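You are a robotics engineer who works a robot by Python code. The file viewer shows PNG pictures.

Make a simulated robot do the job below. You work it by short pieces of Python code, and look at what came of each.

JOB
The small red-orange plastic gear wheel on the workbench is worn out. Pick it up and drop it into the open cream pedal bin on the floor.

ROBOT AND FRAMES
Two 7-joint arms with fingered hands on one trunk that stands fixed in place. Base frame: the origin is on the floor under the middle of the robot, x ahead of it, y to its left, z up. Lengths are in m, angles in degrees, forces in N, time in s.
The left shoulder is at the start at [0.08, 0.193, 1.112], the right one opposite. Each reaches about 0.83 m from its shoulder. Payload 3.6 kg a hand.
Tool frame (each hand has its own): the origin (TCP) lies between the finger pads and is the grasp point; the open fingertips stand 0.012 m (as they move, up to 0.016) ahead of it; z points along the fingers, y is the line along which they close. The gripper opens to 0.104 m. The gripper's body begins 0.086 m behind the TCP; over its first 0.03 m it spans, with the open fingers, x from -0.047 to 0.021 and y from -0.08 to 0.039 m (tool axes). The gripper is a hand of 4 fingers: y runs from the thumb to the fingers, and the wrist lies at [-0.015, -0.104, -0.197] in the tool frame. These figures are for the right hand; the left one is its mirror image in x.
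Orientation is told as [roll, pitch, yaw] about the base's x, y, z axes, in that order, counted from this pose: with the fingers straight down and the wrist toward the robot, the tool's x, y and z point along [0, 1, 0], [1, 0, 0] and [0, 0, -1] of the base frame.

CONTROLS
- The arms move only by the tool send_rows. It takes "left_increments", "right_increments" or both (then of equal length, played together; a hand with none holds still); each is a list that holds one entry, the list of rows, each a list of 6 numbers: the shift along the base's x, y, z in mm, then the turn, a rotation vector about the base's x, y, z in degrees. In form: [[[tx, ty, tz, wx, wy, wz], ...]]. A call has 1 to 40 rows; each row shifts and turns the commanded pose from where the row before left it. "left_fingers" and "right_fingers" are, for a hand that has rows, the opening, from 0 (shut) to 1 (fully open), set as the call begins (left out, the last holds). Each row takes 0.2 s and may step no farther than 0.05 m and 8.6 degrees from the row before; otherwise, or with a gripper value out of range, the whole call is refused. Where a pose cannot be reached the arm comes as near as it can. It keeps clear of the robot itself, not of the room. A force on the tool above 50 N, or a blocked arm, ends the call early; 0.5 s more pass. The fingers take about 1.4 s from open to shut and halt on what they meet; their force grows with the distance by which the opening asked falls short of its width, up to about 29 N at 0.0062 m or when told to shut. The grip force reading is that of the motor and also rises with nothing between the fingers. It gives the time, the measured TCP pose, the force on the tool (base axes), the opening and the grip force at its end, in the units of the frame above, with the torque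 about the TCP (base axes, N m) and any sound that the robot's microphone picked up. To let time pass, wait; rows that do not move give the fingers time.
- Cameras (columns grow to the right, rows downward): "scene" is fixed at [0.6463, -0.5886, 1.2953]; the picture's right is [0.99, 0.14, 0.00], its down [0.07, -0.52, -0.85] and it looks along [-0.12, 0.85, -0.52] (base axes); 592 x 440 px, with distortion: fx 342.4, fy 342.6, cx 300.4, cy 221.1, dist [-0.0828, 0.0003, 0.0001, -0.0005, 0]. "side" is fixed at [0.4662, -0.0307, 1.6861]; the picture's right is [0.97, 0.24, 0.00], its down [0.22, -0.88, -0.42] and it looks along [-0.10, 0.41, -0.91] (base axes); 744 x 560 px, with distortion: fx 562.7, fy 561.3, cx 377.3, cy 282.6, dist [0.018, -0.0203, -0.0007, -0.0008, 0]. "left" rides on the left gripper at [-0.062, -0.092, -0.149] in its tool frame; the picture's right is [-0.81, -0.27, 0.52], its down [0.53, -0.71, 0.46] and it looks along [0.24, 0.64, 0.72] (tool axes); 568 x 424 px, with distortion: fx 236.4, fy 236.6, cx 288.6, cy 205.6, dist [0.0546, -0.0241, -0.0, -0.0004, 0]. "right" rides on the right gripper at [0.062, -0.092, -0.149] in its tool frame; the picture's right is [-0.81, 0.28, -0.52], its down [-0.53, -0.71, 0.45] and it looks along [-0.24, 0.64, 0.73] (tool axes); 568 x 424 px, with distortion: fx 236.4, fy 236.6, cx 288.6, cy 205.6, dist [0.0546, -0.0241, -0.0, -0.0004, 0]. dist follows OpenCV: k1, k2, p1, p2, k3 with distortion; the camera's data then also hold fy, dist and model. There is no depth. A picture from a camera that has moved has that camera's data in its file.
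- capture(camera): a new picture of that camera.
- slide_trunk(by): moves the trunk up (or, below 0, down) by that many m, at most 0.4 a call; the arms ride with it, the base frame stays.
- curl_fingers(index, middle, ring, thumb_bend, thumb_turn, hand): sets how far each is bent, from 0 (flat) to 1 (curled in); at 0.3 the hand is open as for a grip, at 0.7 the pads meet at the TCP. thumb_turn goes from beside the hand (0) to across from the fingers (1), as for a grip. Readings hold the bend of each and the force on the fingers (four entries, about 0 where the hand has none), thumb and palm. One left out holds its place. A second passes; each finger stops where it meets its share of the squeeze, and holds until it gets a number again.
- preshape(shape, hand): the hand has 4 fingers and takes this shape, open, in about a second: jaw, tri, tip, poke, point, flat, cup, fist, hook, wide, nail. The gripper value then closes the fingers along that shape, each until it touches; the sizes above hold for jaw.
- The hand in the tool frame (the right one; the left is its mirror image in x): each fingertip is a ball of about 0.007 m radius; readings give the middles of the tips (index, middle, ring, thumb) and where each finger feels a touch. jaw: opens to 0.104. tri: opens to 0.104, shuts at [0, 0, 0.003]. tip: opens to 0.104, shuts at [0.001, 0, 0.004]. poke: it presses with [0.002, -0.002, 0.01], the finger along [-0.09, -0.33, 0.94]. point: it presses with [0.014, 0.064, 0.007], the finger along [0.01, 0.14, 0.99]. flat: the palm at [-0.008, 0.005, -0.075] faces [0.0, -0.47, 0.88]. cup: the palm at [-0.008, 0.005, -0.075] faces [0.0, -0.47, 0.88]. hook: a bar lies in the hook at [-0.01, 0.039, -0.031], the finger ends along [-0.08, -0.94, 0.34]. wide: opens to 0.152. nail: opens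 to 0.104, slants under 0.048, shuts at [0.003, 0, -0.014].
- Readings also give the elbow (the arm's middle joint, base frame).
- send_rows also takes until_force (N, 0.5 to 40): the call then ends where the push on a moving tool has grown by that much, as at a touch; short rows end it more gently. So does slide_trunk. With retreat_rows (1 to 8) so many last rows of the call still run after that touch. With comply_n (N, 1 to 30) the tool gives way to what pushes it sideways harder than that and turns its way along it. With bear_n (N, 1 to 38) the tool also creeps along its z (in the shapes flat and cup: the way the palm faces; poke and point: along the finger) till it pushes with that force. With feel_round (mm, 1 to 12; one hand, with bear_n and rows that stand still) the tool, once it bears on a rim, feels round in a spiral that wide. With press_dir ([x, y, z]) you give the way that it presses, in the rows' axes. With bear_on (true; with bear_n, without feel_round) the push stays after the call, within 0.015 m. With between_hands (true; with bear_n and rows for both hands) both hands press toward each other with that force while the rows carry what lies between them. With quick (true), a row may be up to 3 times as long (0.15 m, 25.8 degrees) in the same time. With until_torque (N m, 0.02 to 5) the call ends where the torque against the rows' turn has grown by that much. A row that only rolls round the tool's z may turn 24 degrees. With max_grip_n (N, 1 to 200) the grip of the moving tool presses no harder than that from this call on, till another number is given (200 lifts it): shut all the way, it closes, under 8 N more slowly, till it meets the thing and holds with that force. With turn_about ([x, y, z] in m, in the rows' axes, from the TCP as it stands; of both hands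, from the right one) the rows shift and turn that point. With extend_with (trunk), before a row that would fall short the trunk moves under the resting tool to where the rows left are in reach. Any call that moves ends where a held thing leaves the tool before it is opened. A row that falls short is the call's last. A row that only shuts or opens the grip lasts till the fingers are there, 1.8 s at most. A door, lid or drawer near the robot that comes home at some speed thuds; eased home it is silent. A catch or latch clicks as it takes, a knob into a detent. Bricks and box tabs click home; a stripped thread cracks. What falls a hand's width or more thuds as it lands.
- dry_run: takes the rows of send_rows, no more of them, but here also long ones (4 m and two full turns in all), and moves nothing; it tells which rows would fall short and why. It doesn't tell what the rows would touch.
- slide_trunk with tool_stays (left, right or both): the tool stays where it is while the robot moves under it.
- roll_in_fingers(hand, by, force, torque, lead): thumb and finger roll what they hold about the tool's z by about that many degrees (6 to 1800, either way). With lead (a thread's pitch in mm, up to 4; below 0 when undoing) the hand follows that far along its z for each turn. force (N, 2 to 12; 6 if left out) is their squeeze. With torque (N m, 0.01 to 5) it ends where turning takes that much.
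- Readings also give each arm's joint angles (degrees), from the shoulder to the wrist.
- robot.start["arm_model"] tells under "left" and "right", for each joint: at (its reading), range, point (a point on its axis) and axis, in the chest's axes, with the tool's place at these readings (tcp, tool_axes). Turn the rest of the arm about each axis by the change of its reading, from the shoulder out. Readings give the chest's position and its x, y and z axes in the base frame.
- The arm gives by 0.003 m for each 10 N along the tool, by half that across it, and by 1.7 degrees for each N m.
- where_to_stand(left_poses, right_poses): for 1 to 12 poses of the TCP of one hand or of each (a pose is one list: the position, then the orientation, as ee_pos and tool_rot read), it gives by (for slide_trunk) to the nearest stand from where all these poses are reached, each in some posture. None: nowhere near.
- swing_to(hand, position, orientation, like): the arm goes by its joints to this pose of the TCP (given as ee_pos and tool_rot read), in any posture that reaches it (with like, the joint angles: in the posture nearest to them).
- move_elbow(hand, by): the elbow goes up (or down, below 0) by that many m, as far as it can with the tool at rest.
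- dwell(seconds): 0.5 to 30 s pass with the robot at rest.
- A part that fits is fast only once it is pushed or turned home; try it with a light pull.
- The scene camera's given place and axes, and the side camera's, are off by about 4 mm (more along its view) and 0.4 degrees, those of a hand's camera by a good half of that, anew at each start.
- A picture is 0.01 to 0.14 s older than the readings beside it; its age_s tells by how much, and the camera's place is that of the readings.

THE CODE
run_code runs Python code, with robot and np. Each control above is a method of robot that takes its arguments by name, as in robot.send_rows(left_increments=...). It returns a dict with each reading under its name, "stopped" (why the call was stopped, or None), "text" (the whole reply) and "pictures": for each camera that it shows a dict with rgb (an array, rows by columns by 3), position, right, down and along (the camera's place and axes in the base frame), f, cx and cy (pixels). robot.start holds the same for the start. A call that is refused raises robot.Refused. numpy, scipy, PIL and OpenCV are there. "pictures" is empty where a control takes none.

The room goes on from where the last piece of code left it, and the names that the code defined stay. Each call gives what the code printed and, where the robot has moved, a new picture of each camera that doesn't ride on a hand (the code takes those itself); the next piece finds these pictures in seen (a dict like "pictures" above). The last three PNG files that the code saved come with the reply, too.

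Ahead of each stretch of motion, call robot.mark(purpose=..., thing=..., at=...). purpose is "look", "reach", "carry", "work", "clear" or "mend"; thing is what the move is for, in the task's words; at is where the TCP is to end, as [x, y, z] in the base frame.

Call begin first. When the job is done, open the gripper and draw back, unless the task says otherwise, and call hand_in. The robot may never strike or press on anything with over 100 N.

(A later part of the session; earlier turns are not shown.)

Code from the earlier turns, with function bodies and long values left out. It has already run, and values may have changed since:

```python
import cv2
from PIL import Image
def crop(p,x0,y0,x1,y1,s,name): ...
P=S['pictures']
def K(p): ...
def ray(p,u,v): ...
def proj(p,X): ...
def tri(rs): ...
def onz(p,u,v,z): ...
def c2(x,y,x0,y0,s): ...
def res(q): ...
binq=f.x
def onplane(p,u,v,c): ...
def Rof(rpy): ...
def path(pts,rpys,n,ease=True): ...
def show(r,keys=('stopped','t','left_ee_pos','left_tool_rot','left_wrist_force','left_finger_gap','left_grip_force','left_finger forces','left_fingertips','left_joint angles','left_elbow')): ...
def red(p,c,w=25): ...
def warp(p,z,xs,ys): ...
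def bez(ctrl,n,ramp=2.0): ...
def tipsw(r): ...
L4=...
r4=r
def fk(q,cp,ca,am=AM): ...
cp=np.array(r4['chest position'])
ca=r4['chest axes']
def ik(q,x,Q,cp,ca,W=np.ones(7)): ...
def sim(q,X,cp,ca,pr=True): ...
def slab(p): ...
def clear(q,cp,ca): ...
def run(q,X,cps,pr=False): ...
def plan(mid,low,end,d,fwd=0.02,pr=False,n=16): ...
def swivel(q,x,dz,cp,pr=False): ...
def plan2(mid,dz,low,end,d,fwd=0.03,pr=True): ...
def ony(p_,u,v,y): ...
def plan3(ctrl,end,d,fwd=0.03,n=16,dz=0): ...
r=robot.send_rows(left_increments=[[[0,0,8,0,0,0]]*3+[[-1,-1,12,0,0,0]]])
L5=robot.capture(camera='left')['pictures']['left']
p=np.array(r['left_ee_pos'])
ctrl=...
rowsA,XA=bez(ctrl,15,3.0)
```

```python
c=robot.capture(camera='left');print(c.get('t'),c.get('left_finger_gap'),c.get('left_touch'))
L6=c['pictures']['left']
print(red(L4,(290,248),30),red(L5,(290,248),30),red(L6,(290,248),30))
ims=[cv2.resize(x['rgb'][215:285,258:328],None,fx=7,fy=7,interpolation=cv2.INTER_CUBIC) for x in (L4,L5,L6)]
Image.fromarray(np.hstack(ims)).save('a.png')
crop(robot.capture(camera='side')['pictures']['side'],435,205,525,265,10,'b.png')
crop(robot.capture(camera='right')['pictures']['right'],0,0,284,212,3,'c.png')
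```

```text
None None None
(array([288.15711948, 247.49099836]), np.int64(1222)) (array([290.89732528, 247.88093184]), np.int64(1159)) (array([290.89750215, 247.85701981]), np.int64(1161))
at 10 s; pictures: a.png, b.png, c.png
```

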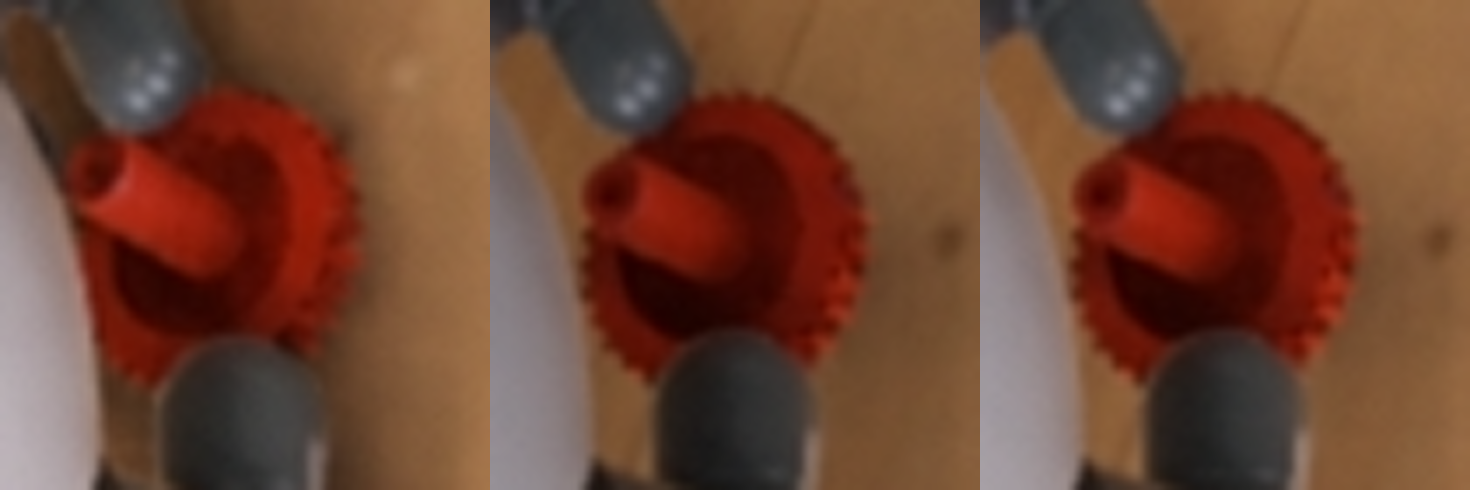

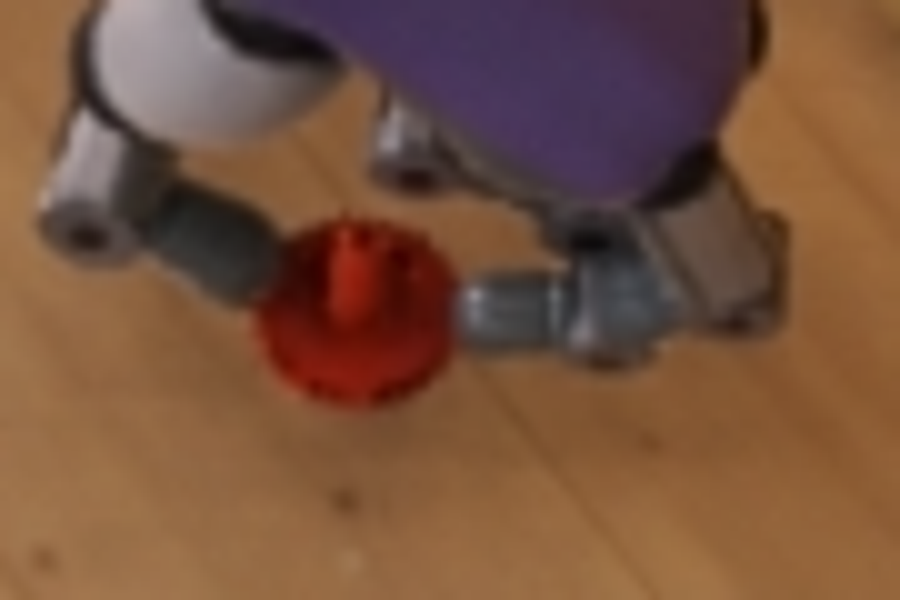

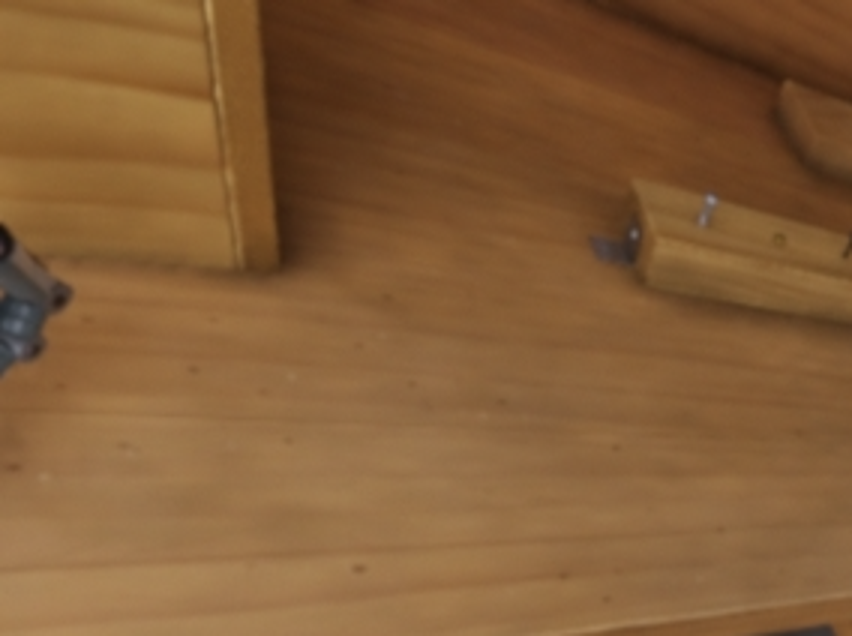

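```python
r=robot.send_rows(left_increments=[rowsA[:3]]); show(r); print(r.get('left_touch'))
L7=robot.capture(camera='left')['pictures']['left']
c7,n7=red(L7,(290,248),30);c6,n6=red(L6,(290,248),30);print(c7,n7,c6,n6)
ims=[cv2.resize(x['rgb'][215:285,258:328],None,fx=7,fy=7,interpolation=cv2.INTER_CUBIC) for x in (L6,L7)]
if r['stopped'] is None and np.linalg.norm(c7-c6)<0.4 and abs(r['left_finger_gap']-0.0253)<0.0008:
    _,XB=bez(ctrl,150,1.0)
    i=np.argmin(np.linalg.norm(XB[:,:3]-XA[3,:3],axis=1)); XB=np.r_[[XA[3]],XB[i+1:]]
    s=np.r_[0,np.cumsum(np.linalg.norm(np.diff(XB[:,:3],axis=0),axis=1))];n=13
    w=np.minimum(1,np.minimum(np.arange(1,n+1),np.arange(n,0,-1))/2.5);t=np.r_[0,np.cumsum(w)]/w.sum()*s[-1]
    XB=np.stack([np.interp(t,s,XB[:,j]) for j in range(6)],1);Q=[Rof(x[3:]) for x in XB]
    rowsB=[list(map(float,np.r_[(XB[i+1,:3]-XB[i,:3])*1000,np.degrees((Q[i+1]*Q[i].inv()).as_rotvec())])) for i in range(n)]
    d=robot.dry_run(left_increments=[rowsB]);print(d['text'], max(np.linalg.norm(x[3:]) for x in rowsB))
    if 'every row is in reach' in d['text']:
        r=robot.send_rows(left_increments=[rowsB]); print(r['text'])
        L8=robot.capture(camera='left')['pictures']['left']; print(red(L8,(290,248),30))
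        ims.append(cv2.resize(L8['rgb'][215:285,258:328],None,fx=7,fy=7,interpolation=cv2.INTER_CUBIC))
        Image.fromarray(L8['rgb']).resize((1136,848),Image.BICUBIC).save('b.png')
Image.fromarray(np.hstack(ims)).save('a.png')
```

```text
stopped None
t 11.0
left_ee_pos [0.4559, 0.3927, 0.9664]
left_tool_rot [0.0, -2.4, -11.5]
left_wrist_force [-1.1, 0.7, -0.6]
left_finger_gap 0.0252
left_grip_force 5.5
left_finger forces [4.9, 0.0, 0.0, 0.0, 5.2, 0.0]
left_fingertips [[-0.0021, 0.0152, -0.0139], [0.0093, -0.0022, -0.057], [0.025, -0.0051, -0.064], [-0.0025, -0.0254, -0.0142]]
left_joint angles [-20.7, 82.8, 65.2, 117.6, 84.8, -64.2, 10.8]
left_elbow [0.0754, 0.503, 1.0939]
[[-0.0016, 0.011, -0.009], None, None, [-0.0024, -0.0199, -0.0084]]
[291.05815972 247.7734375 ] 1152 [290.89750215 247.85701981] 1161
every row is in reach
left fingertips at the last pose, as now bent (base frame): [[0.336, 0.247, 0.719], [0.314, 0.277, 0.75], [0.32, 0.292, 0.756], [0.306, 0.269, 0.702]] 7.888095538253304
t: 14.1
left_ee_pos: [0.3289, 0.2556, 0.7003]
left_tool_rot: [-0.3, -24.0, -35.0]
left_wrist_force: [0.3, -0.2, 0.3]
left_wrist_torque: [-0.03, 0.03, -0.02]
left_finger_gap: 0.0256
left_grip_force: 5.2
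left_shape: nail
left_bend: [0.72, 1.0, 1.0, 0.48, 1.0]
left_finger forces: [5.6, 0.0, 0.1, 0.0, 5.8, 0.0]
left_fingertips: [[-0.0021, 0.0152, -0.0139], [0.0093, -0.0022, -0.057], [0.025, -0.0051, -0.064], [-0.0019, -0.025, -0.014]]
left_touch: [[-0.0022, 0.0115, -0.009], -, -, [-0.0028, -0.0207, -0.0079]]
left_joint angles: [-12.6, 29.9, 18.8, 120.7, 88.2, -38.1, -64.9]
left_elbow: [-0.0887, 0.354, 0.9068]
right_ee_pos: [0.4522, 0.0779, 1.1518]
right_tool_rot: [-0.1, -0.2, 0.0]
right_wrist_force: [0.7, 0.0, -0.4]
right_wrist_torque: [0.01, -0.02, 0.0]
right_finger_gap: 0.1034
right_grip_force: 0.1
right_shape: jaw
right_bend: [0.3, 0.3, 0.3, 0.3, 0.97]
right_finger forces: [0.0, 0.0, 0.1, 0.1, 0.0, 0.1]
right_fingertips: [[0.0059, 0.0579, 0.0028], [-0.0105, 0.0593, 0.0037], [-0.0286, 0.0587, 0.0002], [0.0003, -0.0593, 0.0022]]
right_joint angles: [148.1, 9.0, -73.3, 98.2, -98.8, 106.1, -93.7]
right_elbow: [0.3534, -0.2135, 1.2635]
left joints allow a turn about the tool's z of: [250.0, -40.0]
trunk travel left (down, up): [-0.344, 0.192]
chest position: [0.0636, -0.0002, 1.1242]
chest axes: [[0.85, 0.0, -0.5268], [0.0, 1.0, 0.0], [0.5268, 0.0, 0.85]]
(array([290.52467105, 247.72615132]), np.int64(1216))
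at 14 s; pictures: scene, side, b.png, a.png
```

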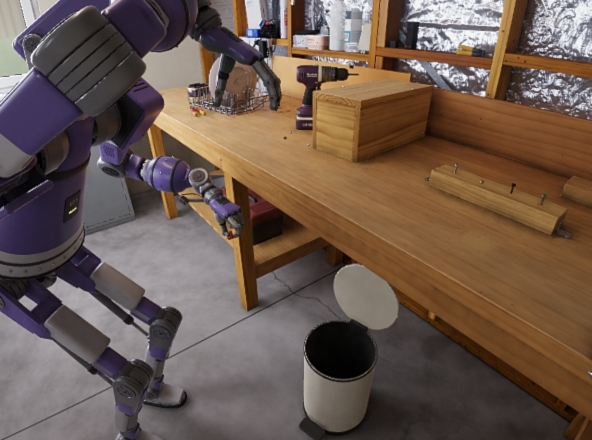

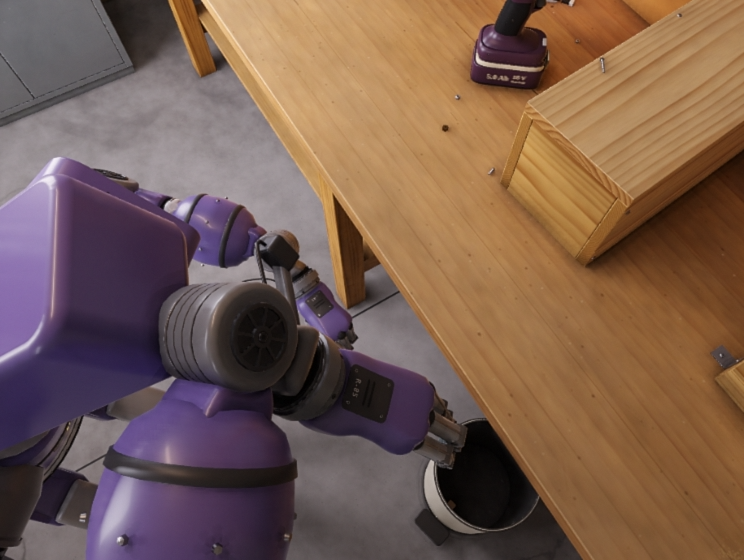

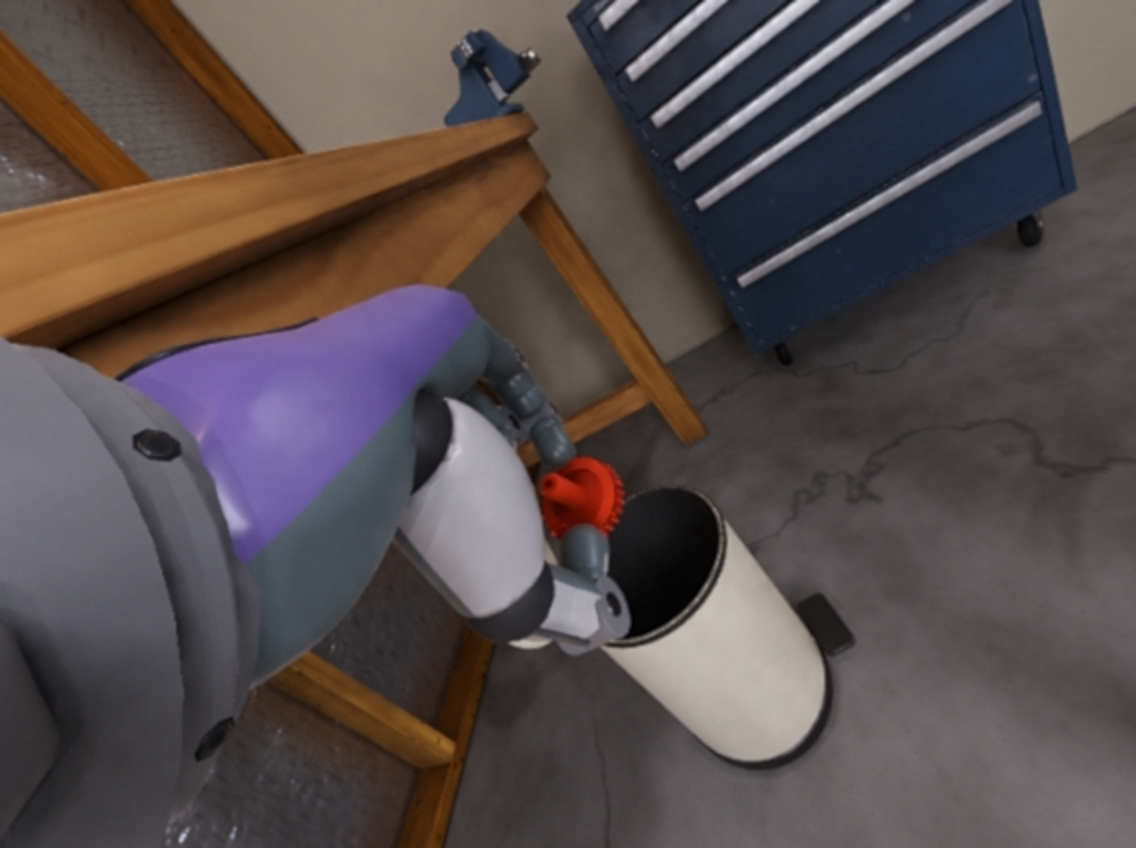

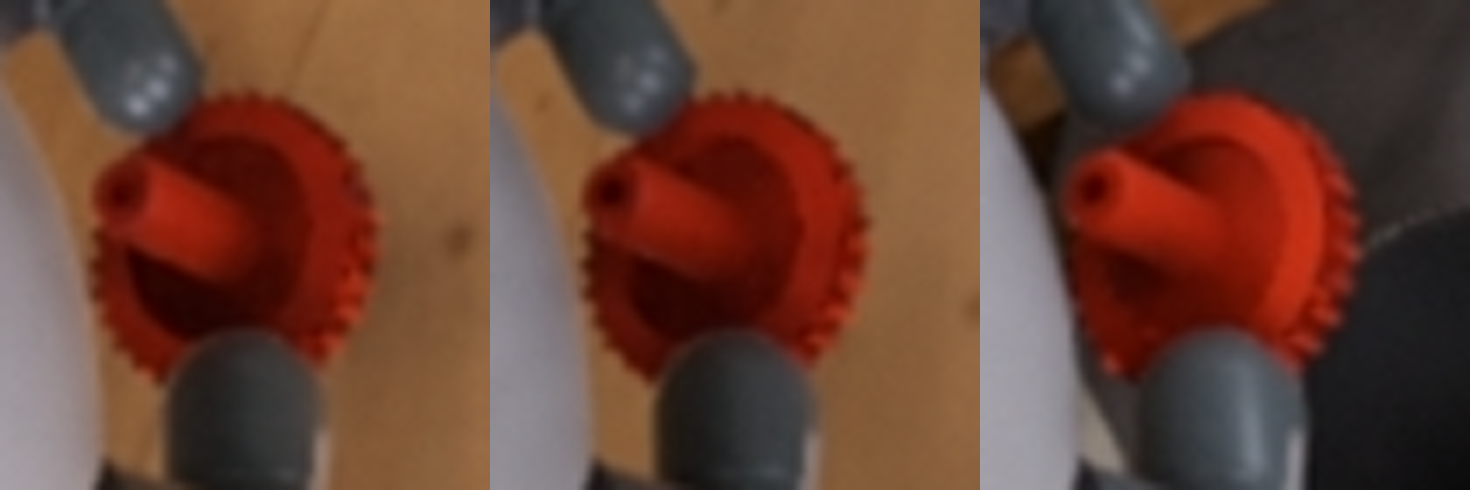

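```python
r=robot.slide_trunk(by=-0.2); print(r['text']); r6=r
cp=np.array(r['chest position']);ca=r['chest axes']
L9=robot.capture(camera='left')['pictures']['left']; print(red(L9,(290,248),30))
def rimdraw(p_,name,s=2):
    im=cv2.resize(p_['rgb'],None,fx=s,fy=s,interpolation=cv2.INTER_CUBIC)
    a=np.linspace(0,2*np.pi,40);C=np.c_[binq[0]+binq[3]*np.cos(a),binq[1]+binq[3]*np.sin(a),np.full(40,binq[2])]
    for u,v in proj(p_,C): cv2.circle(im,(int((u+.5)*s),int((v+.5)*s)),2,(0,255,0),-1)
    Image.fromarray(im).save(name)
rimdraw(L9,'a.png')
s0=np.r_[r['left_ee_pos'],r['left_tool_rot']]
end=np.array([0.672,0.162,0.41,0,-20,-20])
rowsC,XC=bez([s0,[0.52,0.2,0.48,0,-23,-28],[0.63,0.172,0.455,0,-21,-22],end],12,3.0)
q,o=run(r['left_joint angles'],XC,[cp]*len(XC),True)
print(np.round(rowsC,1));print(robot.dry_run(left_increments=[rowsC])['text'])
```

```text
t: 16.5
left_ee_pos: [0.3301, 0.2544, 0.5458]
left_tool_rot: [-0.2, -24.0, -35.0]
left_wrist_force: [-0.1, -0.2, -0.3]
left_wrist_torque: [0.0, 0.01, 0.0]
left_finger_gap: 0.0256
left_grip_force: 4.8
left_shape: nail
left_bend: [0.72, 1.0, 1.0, 0.48, 1.0]
left_finger forces: [5.5, 0.0, 0.2, 0.1, 5.8, 0.0]
left_fingertips: [[-0.0021, 0.0152, -0.0139], [0.0093, -0.0022, -0.057], [0.025, -0.0051, -0.064], [-0.0019, -0.025, -0.014]]
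left_touch: [[-0.0022, 0.0115, -0.0092], -, -, [-0.003, -0.0197, -0.0083]]
left_joint angles: [-10.6, 28.6, 20.3, 122.3, 92.8, -36.6, -71.1]
left_elbow: [-0.0767, 0.3508, 0.772]
right_ee_pos: [0.4857, 0.0785, 0.9502]
right_tool_rot: [-0.1, 7.5, 0.0]
right_wrist_force: [0.7, 0.4, -0.5]
right_wrist_torque: [0.0, 0.02, 0.01]
right_finger_gap: 0.1034
right_grip_force: 0.1
right_shape: jaw
right_bend: [0.3, 0.3, 0.3, 0.3, 0.97]
right_finger forces: [0.0, 0.1, 0.0, 0.1, 0.1, 0.0]
right_fingertips: [[0.0059, 0.0579, 0.0028], [-0.0105, 0.0593, 0.0037], [-0.0286, 0.0587, 0.0002], [0.0003, -0.0593, 0.0022]]
right_joint angles: [148.5, 8.9, -73.4, 98.0, -98.8, 106.1, -93.8]
right_elbow: [0.405, -0.2124, 1.0699]
right hand out of reach, approached as far as the arm can: row 1 (row 1: the arm would meet the robot's body; short by 0.046 m and 0.0 degrees)
trunk travel left (down, up): [-0.191, 0.345]
chest position: [0.0963, -0.0005, 0.9768]
chest axes: [[0.7678, 0.0, -0.6407], [0.0, 1.0, 0.0], [0.6407, 0.0, 0.7678]]
the right hand was carried 0.033 m aside
(array([290.59463722, 247.59700315]), np.int64(1268))
[  0.33   0.25   0.55  -0.2  -24.   -35.  ] [-11  28  21 122  93 -37 -72] elb [-0.08  0.35  0.77] {'up': 0.261, 'fore': 0.11, 'wr': 0.115, 'hand': 0.124} 0.000
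[  0.34   0.25   0.54  -0.19 -23.94 -34.57] [ -8  29  19 121  91 -36 -69] elb [-0.07  0.35  0.76] {'up': 0.26, 'fore': 0.109, 'wr': 0.114, 'hand': 0.124} 0.000
[  0.36   0.24   0.53  -0.16 -23.8  -33.69] [ -3  30  15 119  85 -34 -64] elb [-0.05  0.35  0.75] {'up': 0.256, 'fore': 0.107, 'wr': 0.112, 'hand': 0.125} 0.000
[  0.4    0.23   0.52  -0.13 -23.57 -32.34] [  4  30  10 116  77 -33 -56] elb [-0.02  0.35  0.73] {'up': 0.241, 'fore': 0.106, 'wr': 0.111, 'hand': 0.13} 0.000
[  0.43   0.22   0.51  -0.1  -23.29 -30.93] [ 12  28   5 111  70 -34 -51] elb [0.01 0.34 0.71] {'up': 0.231, 'fore': 0.107, 'wr': 0.112, 'hand': 0.138} 0.000
[  0.47   0.22   0.5   -0.08 -22.98 -29.47] [ 20  25   2 106  64 -35 -47] elb [0.04 0.33 0.69] {'up': 0.223, 'fore': 0.109, 'wr': 0.114, 'hand': 0.149} 0.000
[  0.51   0.21   0.49  -0.05 -22.62 -27.95] [ 27  22   0 100  59 -35 -45] elb [0.07 0.31 0.68] {'up': 0.217, 'fore': 0.113, 'wr': 0.118, 'hand': 0.16} 0.000
[  0.54   0.2    0.48  -0.03 -22.21 -26.38] [ 34  19  -2  93  55 -35 -44] elb [0.11 0.29 0.67] {'up': 0.209, 'fore': 0.118, 'wr': 0.123, 'hand': 0.172} 0.000
[  0.57   0.19   0.46  -0.02 -21.75 -24.76] [ 40  16  -4  85  52 -33 -44] elb [0.14 0.28 0.66] {'up': 0.2, 'fore': 0.126, 'wr': 0.131, 'hand': 0.185} 0.000
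[  0.61   0.18   0.45  -0.01 -21.22 -23.11] [ 47  13  -5  75  51 -31 -45] elb [0.18 0.26 0.67] {'up': 0.188, 'fore': 0.135, 'wr': 0.141, 'hand': 0.198} 0.000
[  0.64   0.17   0.43  -0.   -20.63 -21.46] [ 55  10  -7  63  53 -27 -48] elb [0.22 0.25 0.67] {'up': 0.172, 'fore': 0.142, 'wr': 0.155, 'hand': 0.215} 0.000
[  0.66   0.16   0.42  -0.   -20.21 -20.44] [ 61   9  -9  52  58 -22 -55] elb [0.25 0.24 0.69] {'up': 0.155, 'fore': 0.141, 'wr': 0.167, 'hand': 0.23} 0.000
[  0.67   0.16   0.41   0.   -20.   -20.  ] [ 64   8 -10  45  65 -20 -61] elb [0.26 0.23 0.69] {'up': 0.144, 'fore': 0.138, 'wr': 0.175, 'hand': 0.238} 0.000
[[ 11.6  -3.3  -4.    0.    0.    0.4]
 [ 23.2  -6.6  -7.9   0.1   0.1   0.9]
 [ 34.9  -9.9 -11.7   0.2   0.2   1.4]
 [ 35.   -9.8 -11.5   0.2   0.2   1.4]
 [ 35.1  -9.7 -11.5   0.2   0.3   1.5]
 [ 35.1  -9.6 -11.5   0.2   0.3   1.5]
 [ 35.   -9.5 -11.8   0.2   0.4   1.6]
 [ 34.8  -9.3 -12.5   0.2   0.4   1.6]
 [ 34.4  -9.  -13.9   0.2   0.5   1.7]
 [ 33.2  -8.5 -16.7   0.2   0.5   1.6]
 [ 20.4  -5.  -14.2   0.2   0.4   1. ]
 [  9.1  -2.2  -8.6   0.1   0.2   0.4]]
every row is in reach
left fingertips at the last pose, as now bent (base frame): [[0.681, 0.156, 0.429], [0.654, 0.178, 0.463], [0.656, 0.194, 0.469], [0.645, 0.17, 0.416]]
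at 17 s; pictures: scene, side, a.png
```

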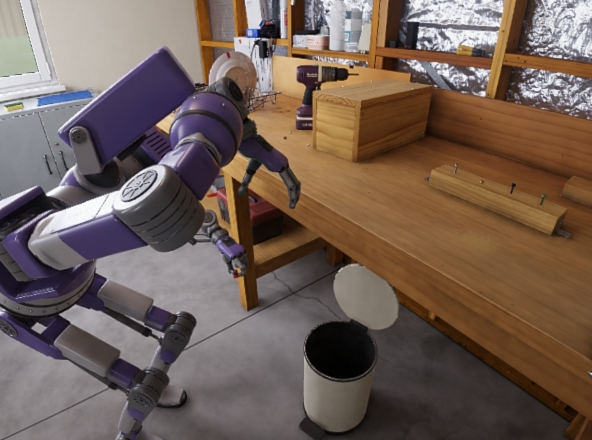

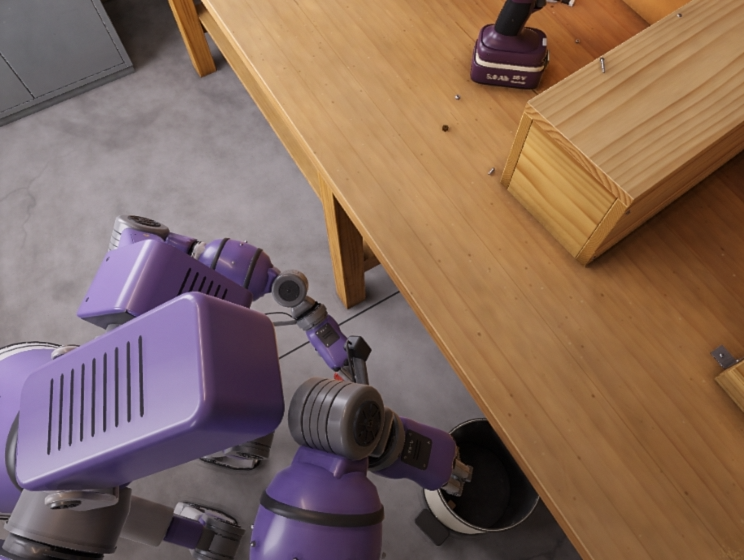

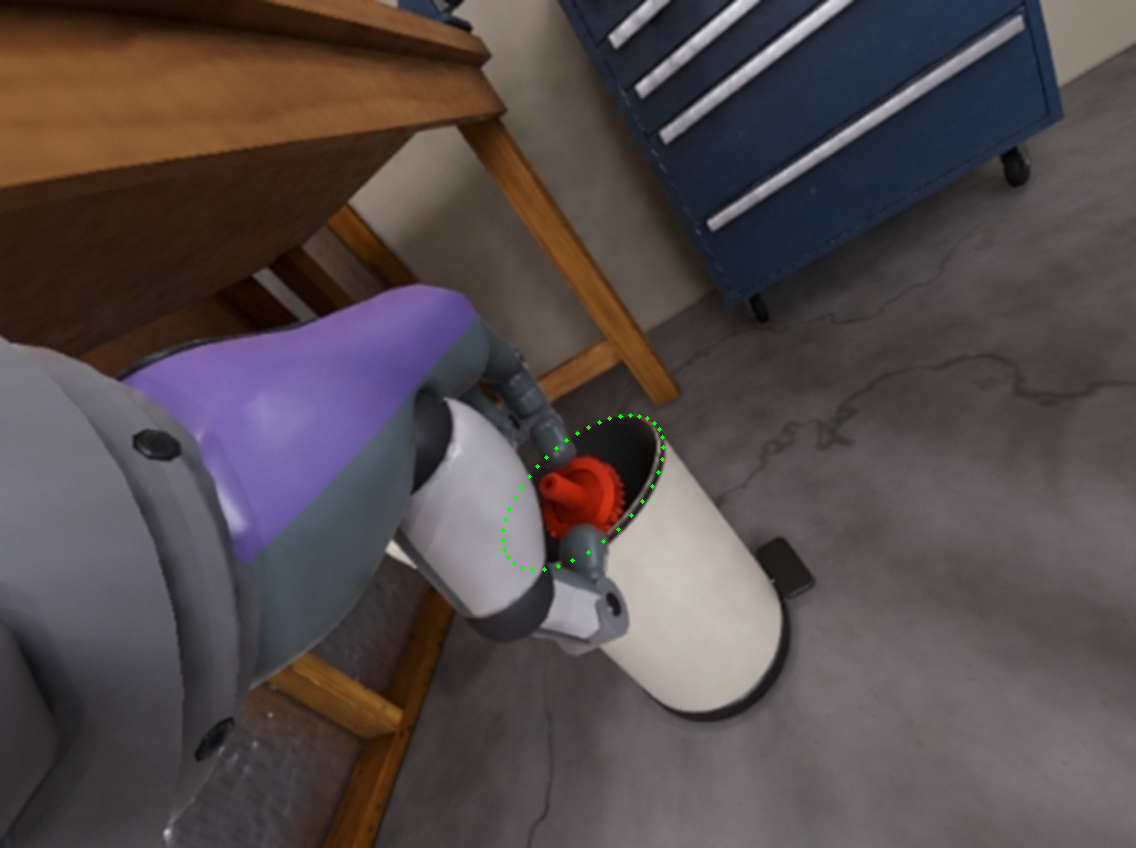

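```python
robot.mark(purpose='carry',thing='red-orange gear wheel',at=[0.672,0.162,0.41])
r=robot.send_rows(left_increments=[rowsC]); print(r['text']); r7=r
L10=robot.capture(camera='left')['pictures']['left']; print(red(L10,(290,248),30)); rimdraw(L10,'a.png')
print(tipsw(r)[[0,3]].mean(0),binq)
crop(robot.capture(camera='scene')['pictures']['scene'],240,230,430,440,4,'b.png')
```

```text
t: 19.4
left_ee_pos: [0.6706, 0.16, 0.412]
left_tool_rot: [0.2, -20.0, -19.7]
left_wrist_force: [0.4, -0.9, 0.2]
left_wrist_torque: [-0.01, 0.03, 0.01]
left_finger_gap: 0.0256
left_grip_force: 5.2
left_shape: nail
left_bend: [0.73, 1.0, 1.0, 0.48, 1.0]
left_finger forces: [5.0, 0.0, 0.0, 0.0, 5.2, 0.0]
left_fingertips: [[-0.0021, 0.0152, -0.0139], [0.0093, -0.0022, -0.057], [0.025, -0.0051, -0.064], [-0.0019, -0.025, -0.014]]
left_touch: [[-0.0019, 0.0105, -0.0091], -, -, [-0.0018, -0.0196, -0.0076]]
left_joint angles: [64.0, 11.0, -16.8, 46.9, 63.2, -17.5, -52.5]
left_elbow: [0.2628, 0.2419, 0.6942]
right_ee_pos: [0.4842, 0.0758, 0.9503]
right_tool_rot: [-0.1, 7.5, 0.0]
right_wrist_force: [-0.7, 0.3, 0.5]
right_wrist_torque: [0.0, 0.01, -0.01]
right_finger_gap: 0.1034
right_grip_force: 0.0
right_shape: jaw
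right_bend: [0.3, 0.3, 0.3, 0.3, 0.97]
right_finger forces: [0.0, 0.0, 0.0, 0.0, 0.0, 0.0]
right_fingertips: [[0.0059, 0.0579, 0.0028], [-0.0105, 0.0593, 0.0037], [-0.0286, 0.0587, 0.0002], [0.0003, -0.0593, 0.0022]]
right_joint angles: [148.7, 8.8, -73.3, 97.9, -98.6, 106.2, -93.8]
right_elbow: [0.4046, -0.2122, 1.0683]
left joints allow a turn about the tool's z of: [30.0, 0.0]
trunk travel left (down, up): [-0.191, 0.345]
chest position: [0.0966, 0.0002, 0.9751]
chest axes: [[0.7666, 0.0, -0.6422], [0.0, 1.0, 0.0], [0.6422, 0.0, 0.7666]]
(array([290.88235294, 247.92941176]), np.int64(1190))
[0.66108475 0.16123091 0.42342617] [0.67704835 0.16845201 0.34755921 0.11948367]
at 19 s; pictures: scene, side, a.png, b.png
```

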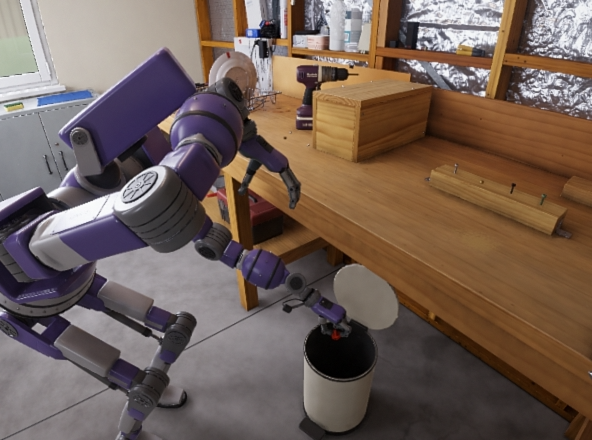

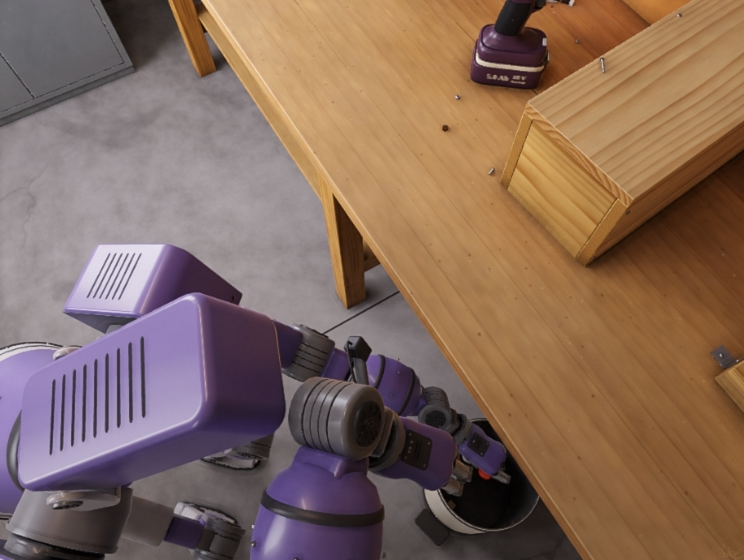

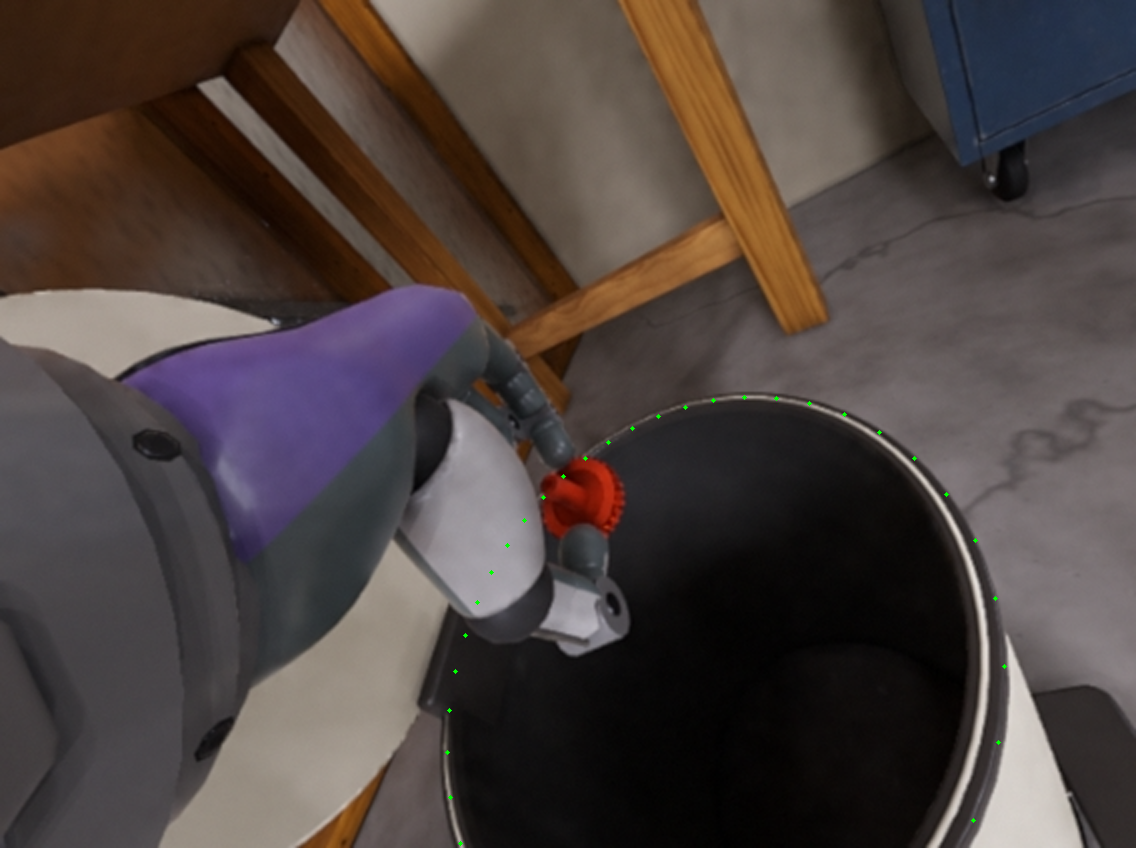

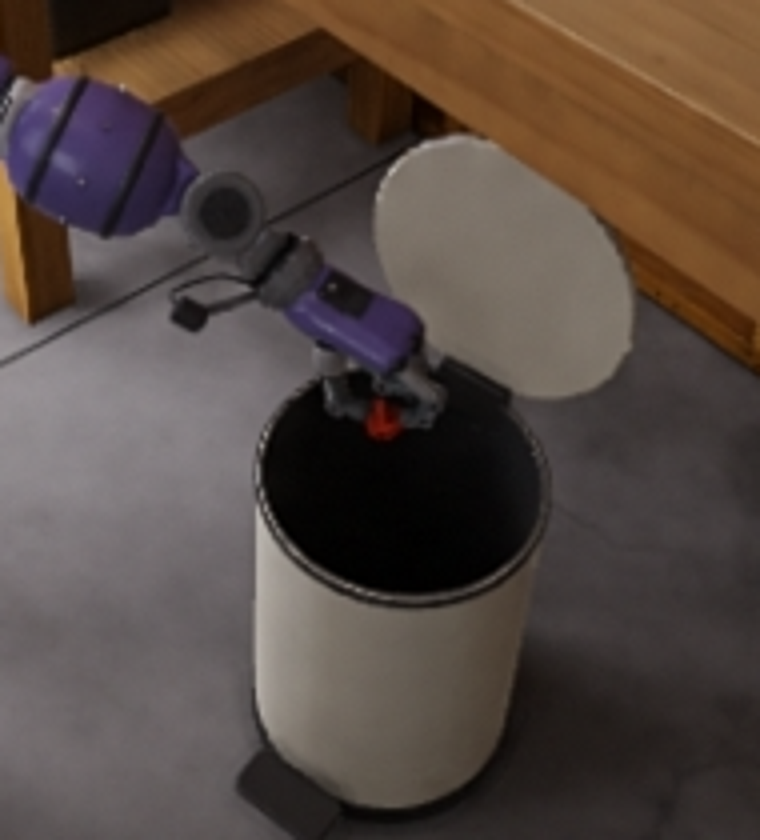

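```python
robot.mark(purpose='clear',thing='red-orange gear wheel',at=[0.671,0.16,0.412])
r=robot.send_rows(left_increments=[[[0,0,0,0,0,0]]],left_fingers=1.0); print(r['text']); r8=r
L11=robot.capture(camera='left')['pictures']['left']
Image.fromarray(L11['rgb']).resize((1136,848),Image.BICUBIC).save('a.png')
```

```text
t: 21.3
left_ee_pos: [0.6703, 0.1599, 0.412]
left_tool_rot: [0.2, -20.0, -19.7]
left_wrist_force: [-0.6, 0.1, 0.8]
left_mean force: [0.16, -0.12, -0.01]
left_wrist_torque: [0.0, -0.02, 0.03]
left_finger_gap: 0.1039
left_grip_force: 0.1
left_shape: nail
left_bend: [0.3, 0.93, 0.95, 0.33, 0.97]
left_finger forces: [0.0, 0.1, 0.0, 0.0, 0.1, 0.0]
left_fingertips: [[0.0001, 0.0589, 0.0021], [0.0092, -0.0039, -0.0473], [0.0247, -0.0067, -0.0562], [0.0007, -0.0591, 0.002]]
left_joint angles: [63.9, 10.9, -16.8, 47.0, 63.0, -17.5, -52.3]
left_elbow: [0.26, 0.2431, 0.6906]
right_ee_pos: [0.4842, 0.0758, 0.9503]
right_tool_rot: [-0.2, 7.7, 0.2]
right_wrist_force: [-0.1, -1.0, -0.1]
right_mean force: [-0.07, -0.11, -0.02]
right_wrist_torque: [-0.03, -0.01, -0.02]
right_finger_gap: 0.1034
right_grip_force: 0.0
right_shape: jaw
right_bend: [0.3, 0.3, 0.3, 0.3, 0.97]
right_finger forces: [0.0, 0.0, 0.0, 0.0, 0.0, 0.1]
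right_fingertips: [[0.0059, 0.0579, 0.0028], [-0.0105, 0.0593, 0.0037], [-0.0286, 0.0587, 0.0002], [0.0003, -0.0593, 0.0022]]
right_joint angles: [148.7, 8.8, -73.3, 97.9, -98.6, 106.2, -93.8]
right_elbow: [0.4046, -0.2122, 1.0683]
left joints allow a turn about the tool's z of: [30.0, 0.0]
trunk travel left (down, up): [-0.191, 0.345]
chest position: [0.0966, 0.0002, 0.975]
chest axes: [[0.7665, 0.0, -0.6422], [0.0, 1.0, 0.0], [0.6422, 0.0, 0.7665]]
heard: thud
at 21 s; pictures: scene, side, a.png
```

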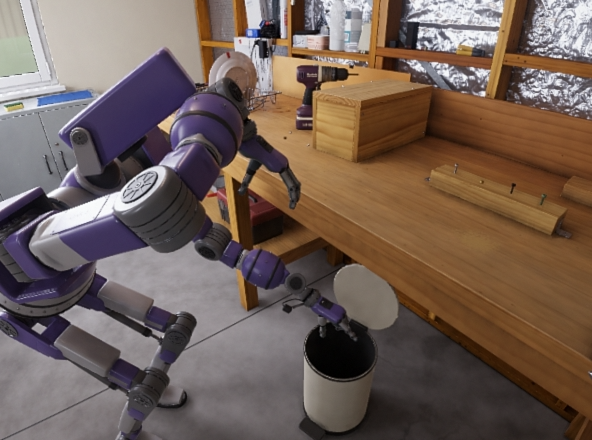

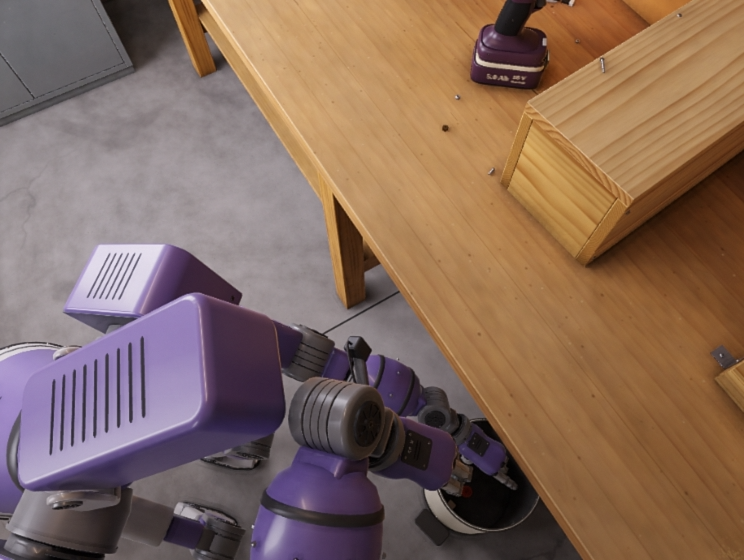

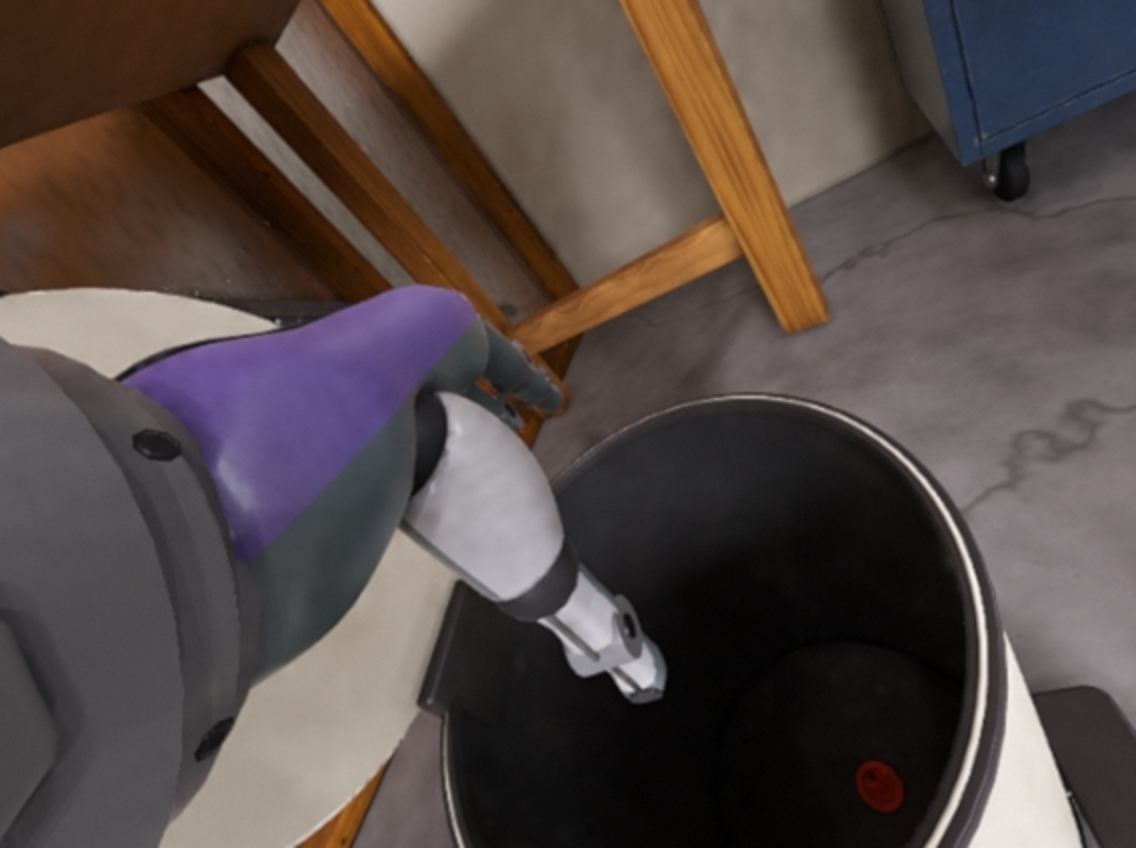

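```python
s0=np.r_[r8['left_ee_pos'],r8['left_tool_rot']]
endD=np.array([0.43,0.19,0.53,0,-22,-26])
rowsD,XD=bez([s0,[0.62,0.165,0.475,0,-20,-21],endD],9,2.5)
run(r8['left_joint angles'],XD[::3],[cp]*4,True)
d=robot.dry_run(left_increments=[rowsD]);print(d['text'])
assert 'every row is in reach' in d['text']
robot.mark(purpose='clear',thing='pedal bin',at=[0.43,0.19,0.53])
r=robot.send_rows(left_increments=[rowsD]); show(r); print(r.get('heard'))
F={k:robot.capture(camera=k)['pictures'][k] for k in ('side','scene','right')}
crop(F['side'],400,400,560,560,5,'a.png')
Image.fromarray(F['right']['rgb']).resize((1136,848),Image.BICUBIC).save('b.png')
```

```text
[  0.67   0.16   0.41   0.2  -20.   -19.7 ] [ 64  11 -17  47  63 -17 -53] elb [0.26 0.24 0.69] {'up': 0.139, 'fore': 0.135, 'wr': 0.173, 'hand': 0.236} 0.000
[  0.61   0.17   0.46   0.07 -20.32 -21.35] [ 48  22 -20  80  38 -25 -16] elb [0.18 0.3  0.68] {'up': 0.16, 'fore': 0.123, 'wr': 0.128, 'hand': 0.187} 0.000
[  0.51   0.18   0.51   0.01 -21.22 -23.98] [ 28  30 -12 107  35 -30 -11] elb [0.08 0.34 0.69] {'up': 0.19, 'fore': 0.106, 'wr': 0.111, 'hand': 0.143} 0.000
[  0.43   0.19   0.53   0.   -22.   -26.  ] [ 11  36  -6 121  36 -26 -10] elb [0.01 0.37 0.73] {'up': 0.205, 'fore': 0.117, 'wr': 0.122, 'hand': 0.126} 0.000
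every row is in reach
left fingertips at the last pose, as now bent (base frame): [[0.482, 0.168, 0.548], [0.417, 0.209, 0.57], [0.419, 0.227, 0.577], [0.384, 0.216, 0.504]]
stopped None
t 23.5
left_ee_pos [0.4315, 0.1931, 0.5306]
left_tool_rot [-0.2, -22.1, -25.8]
left_wrist_force [0.1, 0.0, 0.1]
left_finger_gap 0.1039
left_grip_force 0.0
left_finger forces [0.0, 0.0, 0.0, 0.1, 0.0, 0.1]
left_fingertips [[0.0001, 0.0569, 0.0023], [0.0092, -0.0039, -0.0473], [0.0247, -0.0067, -0.0562], [0.0007, -0.0591, 0.002]]
left_joint angles [10.9, 25.9, 1.5, 121.0, 45.5, -33.6, -26.1]
left_elbow [-0.0002, 0.331, 0.6997]
None
at 24 s; pictures: scene, side, a.png, b.png
```

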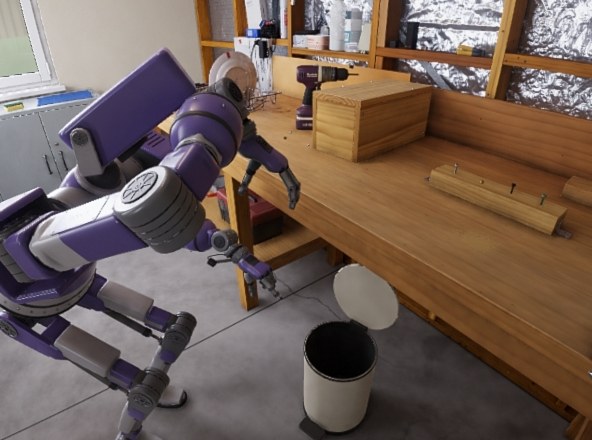

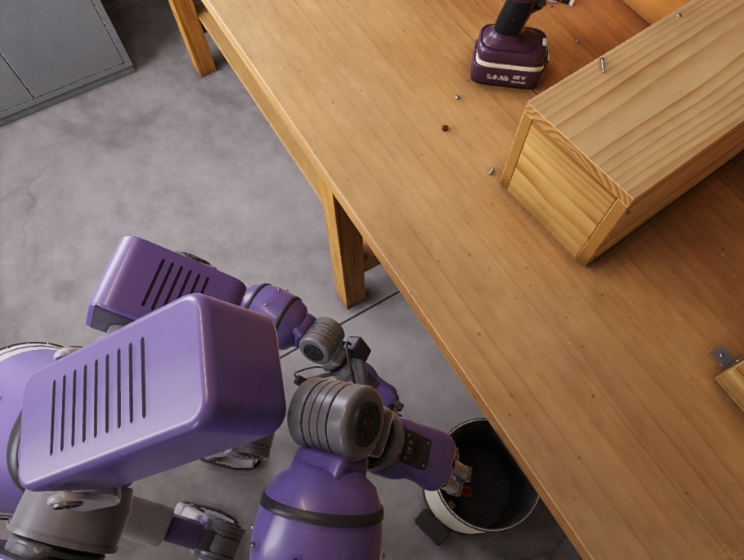

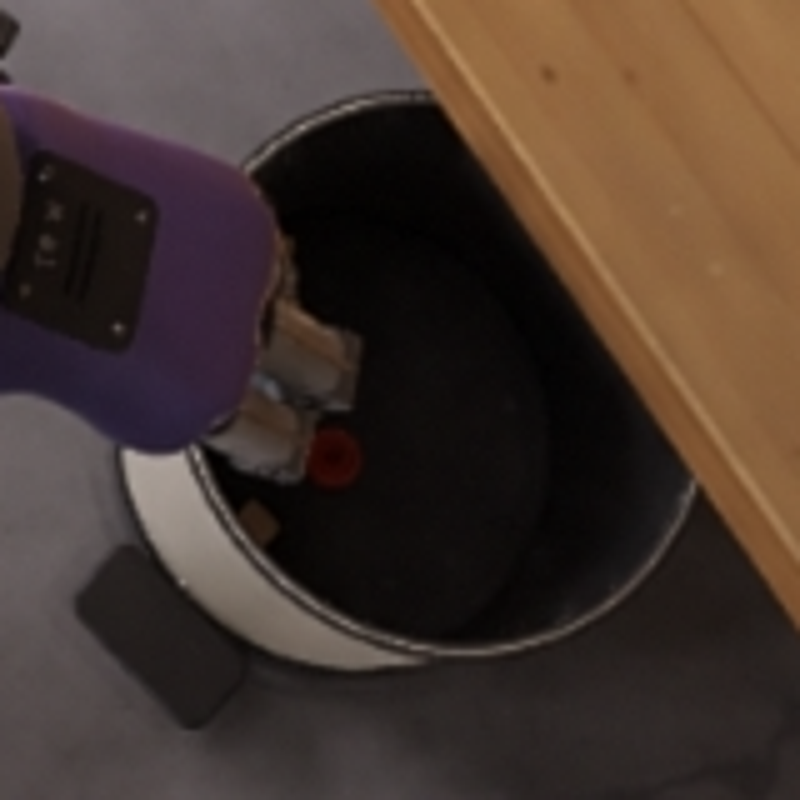

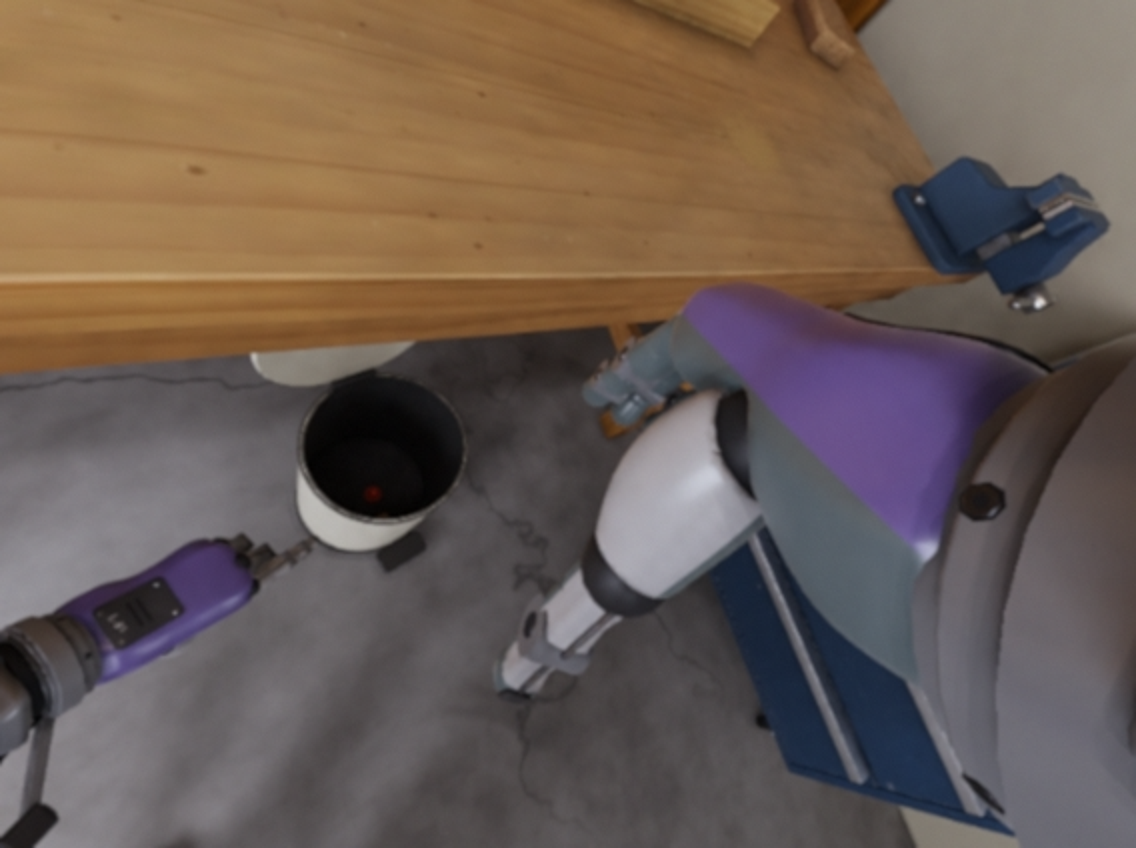

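Request:
hand_in()

```text
Handed in.
```

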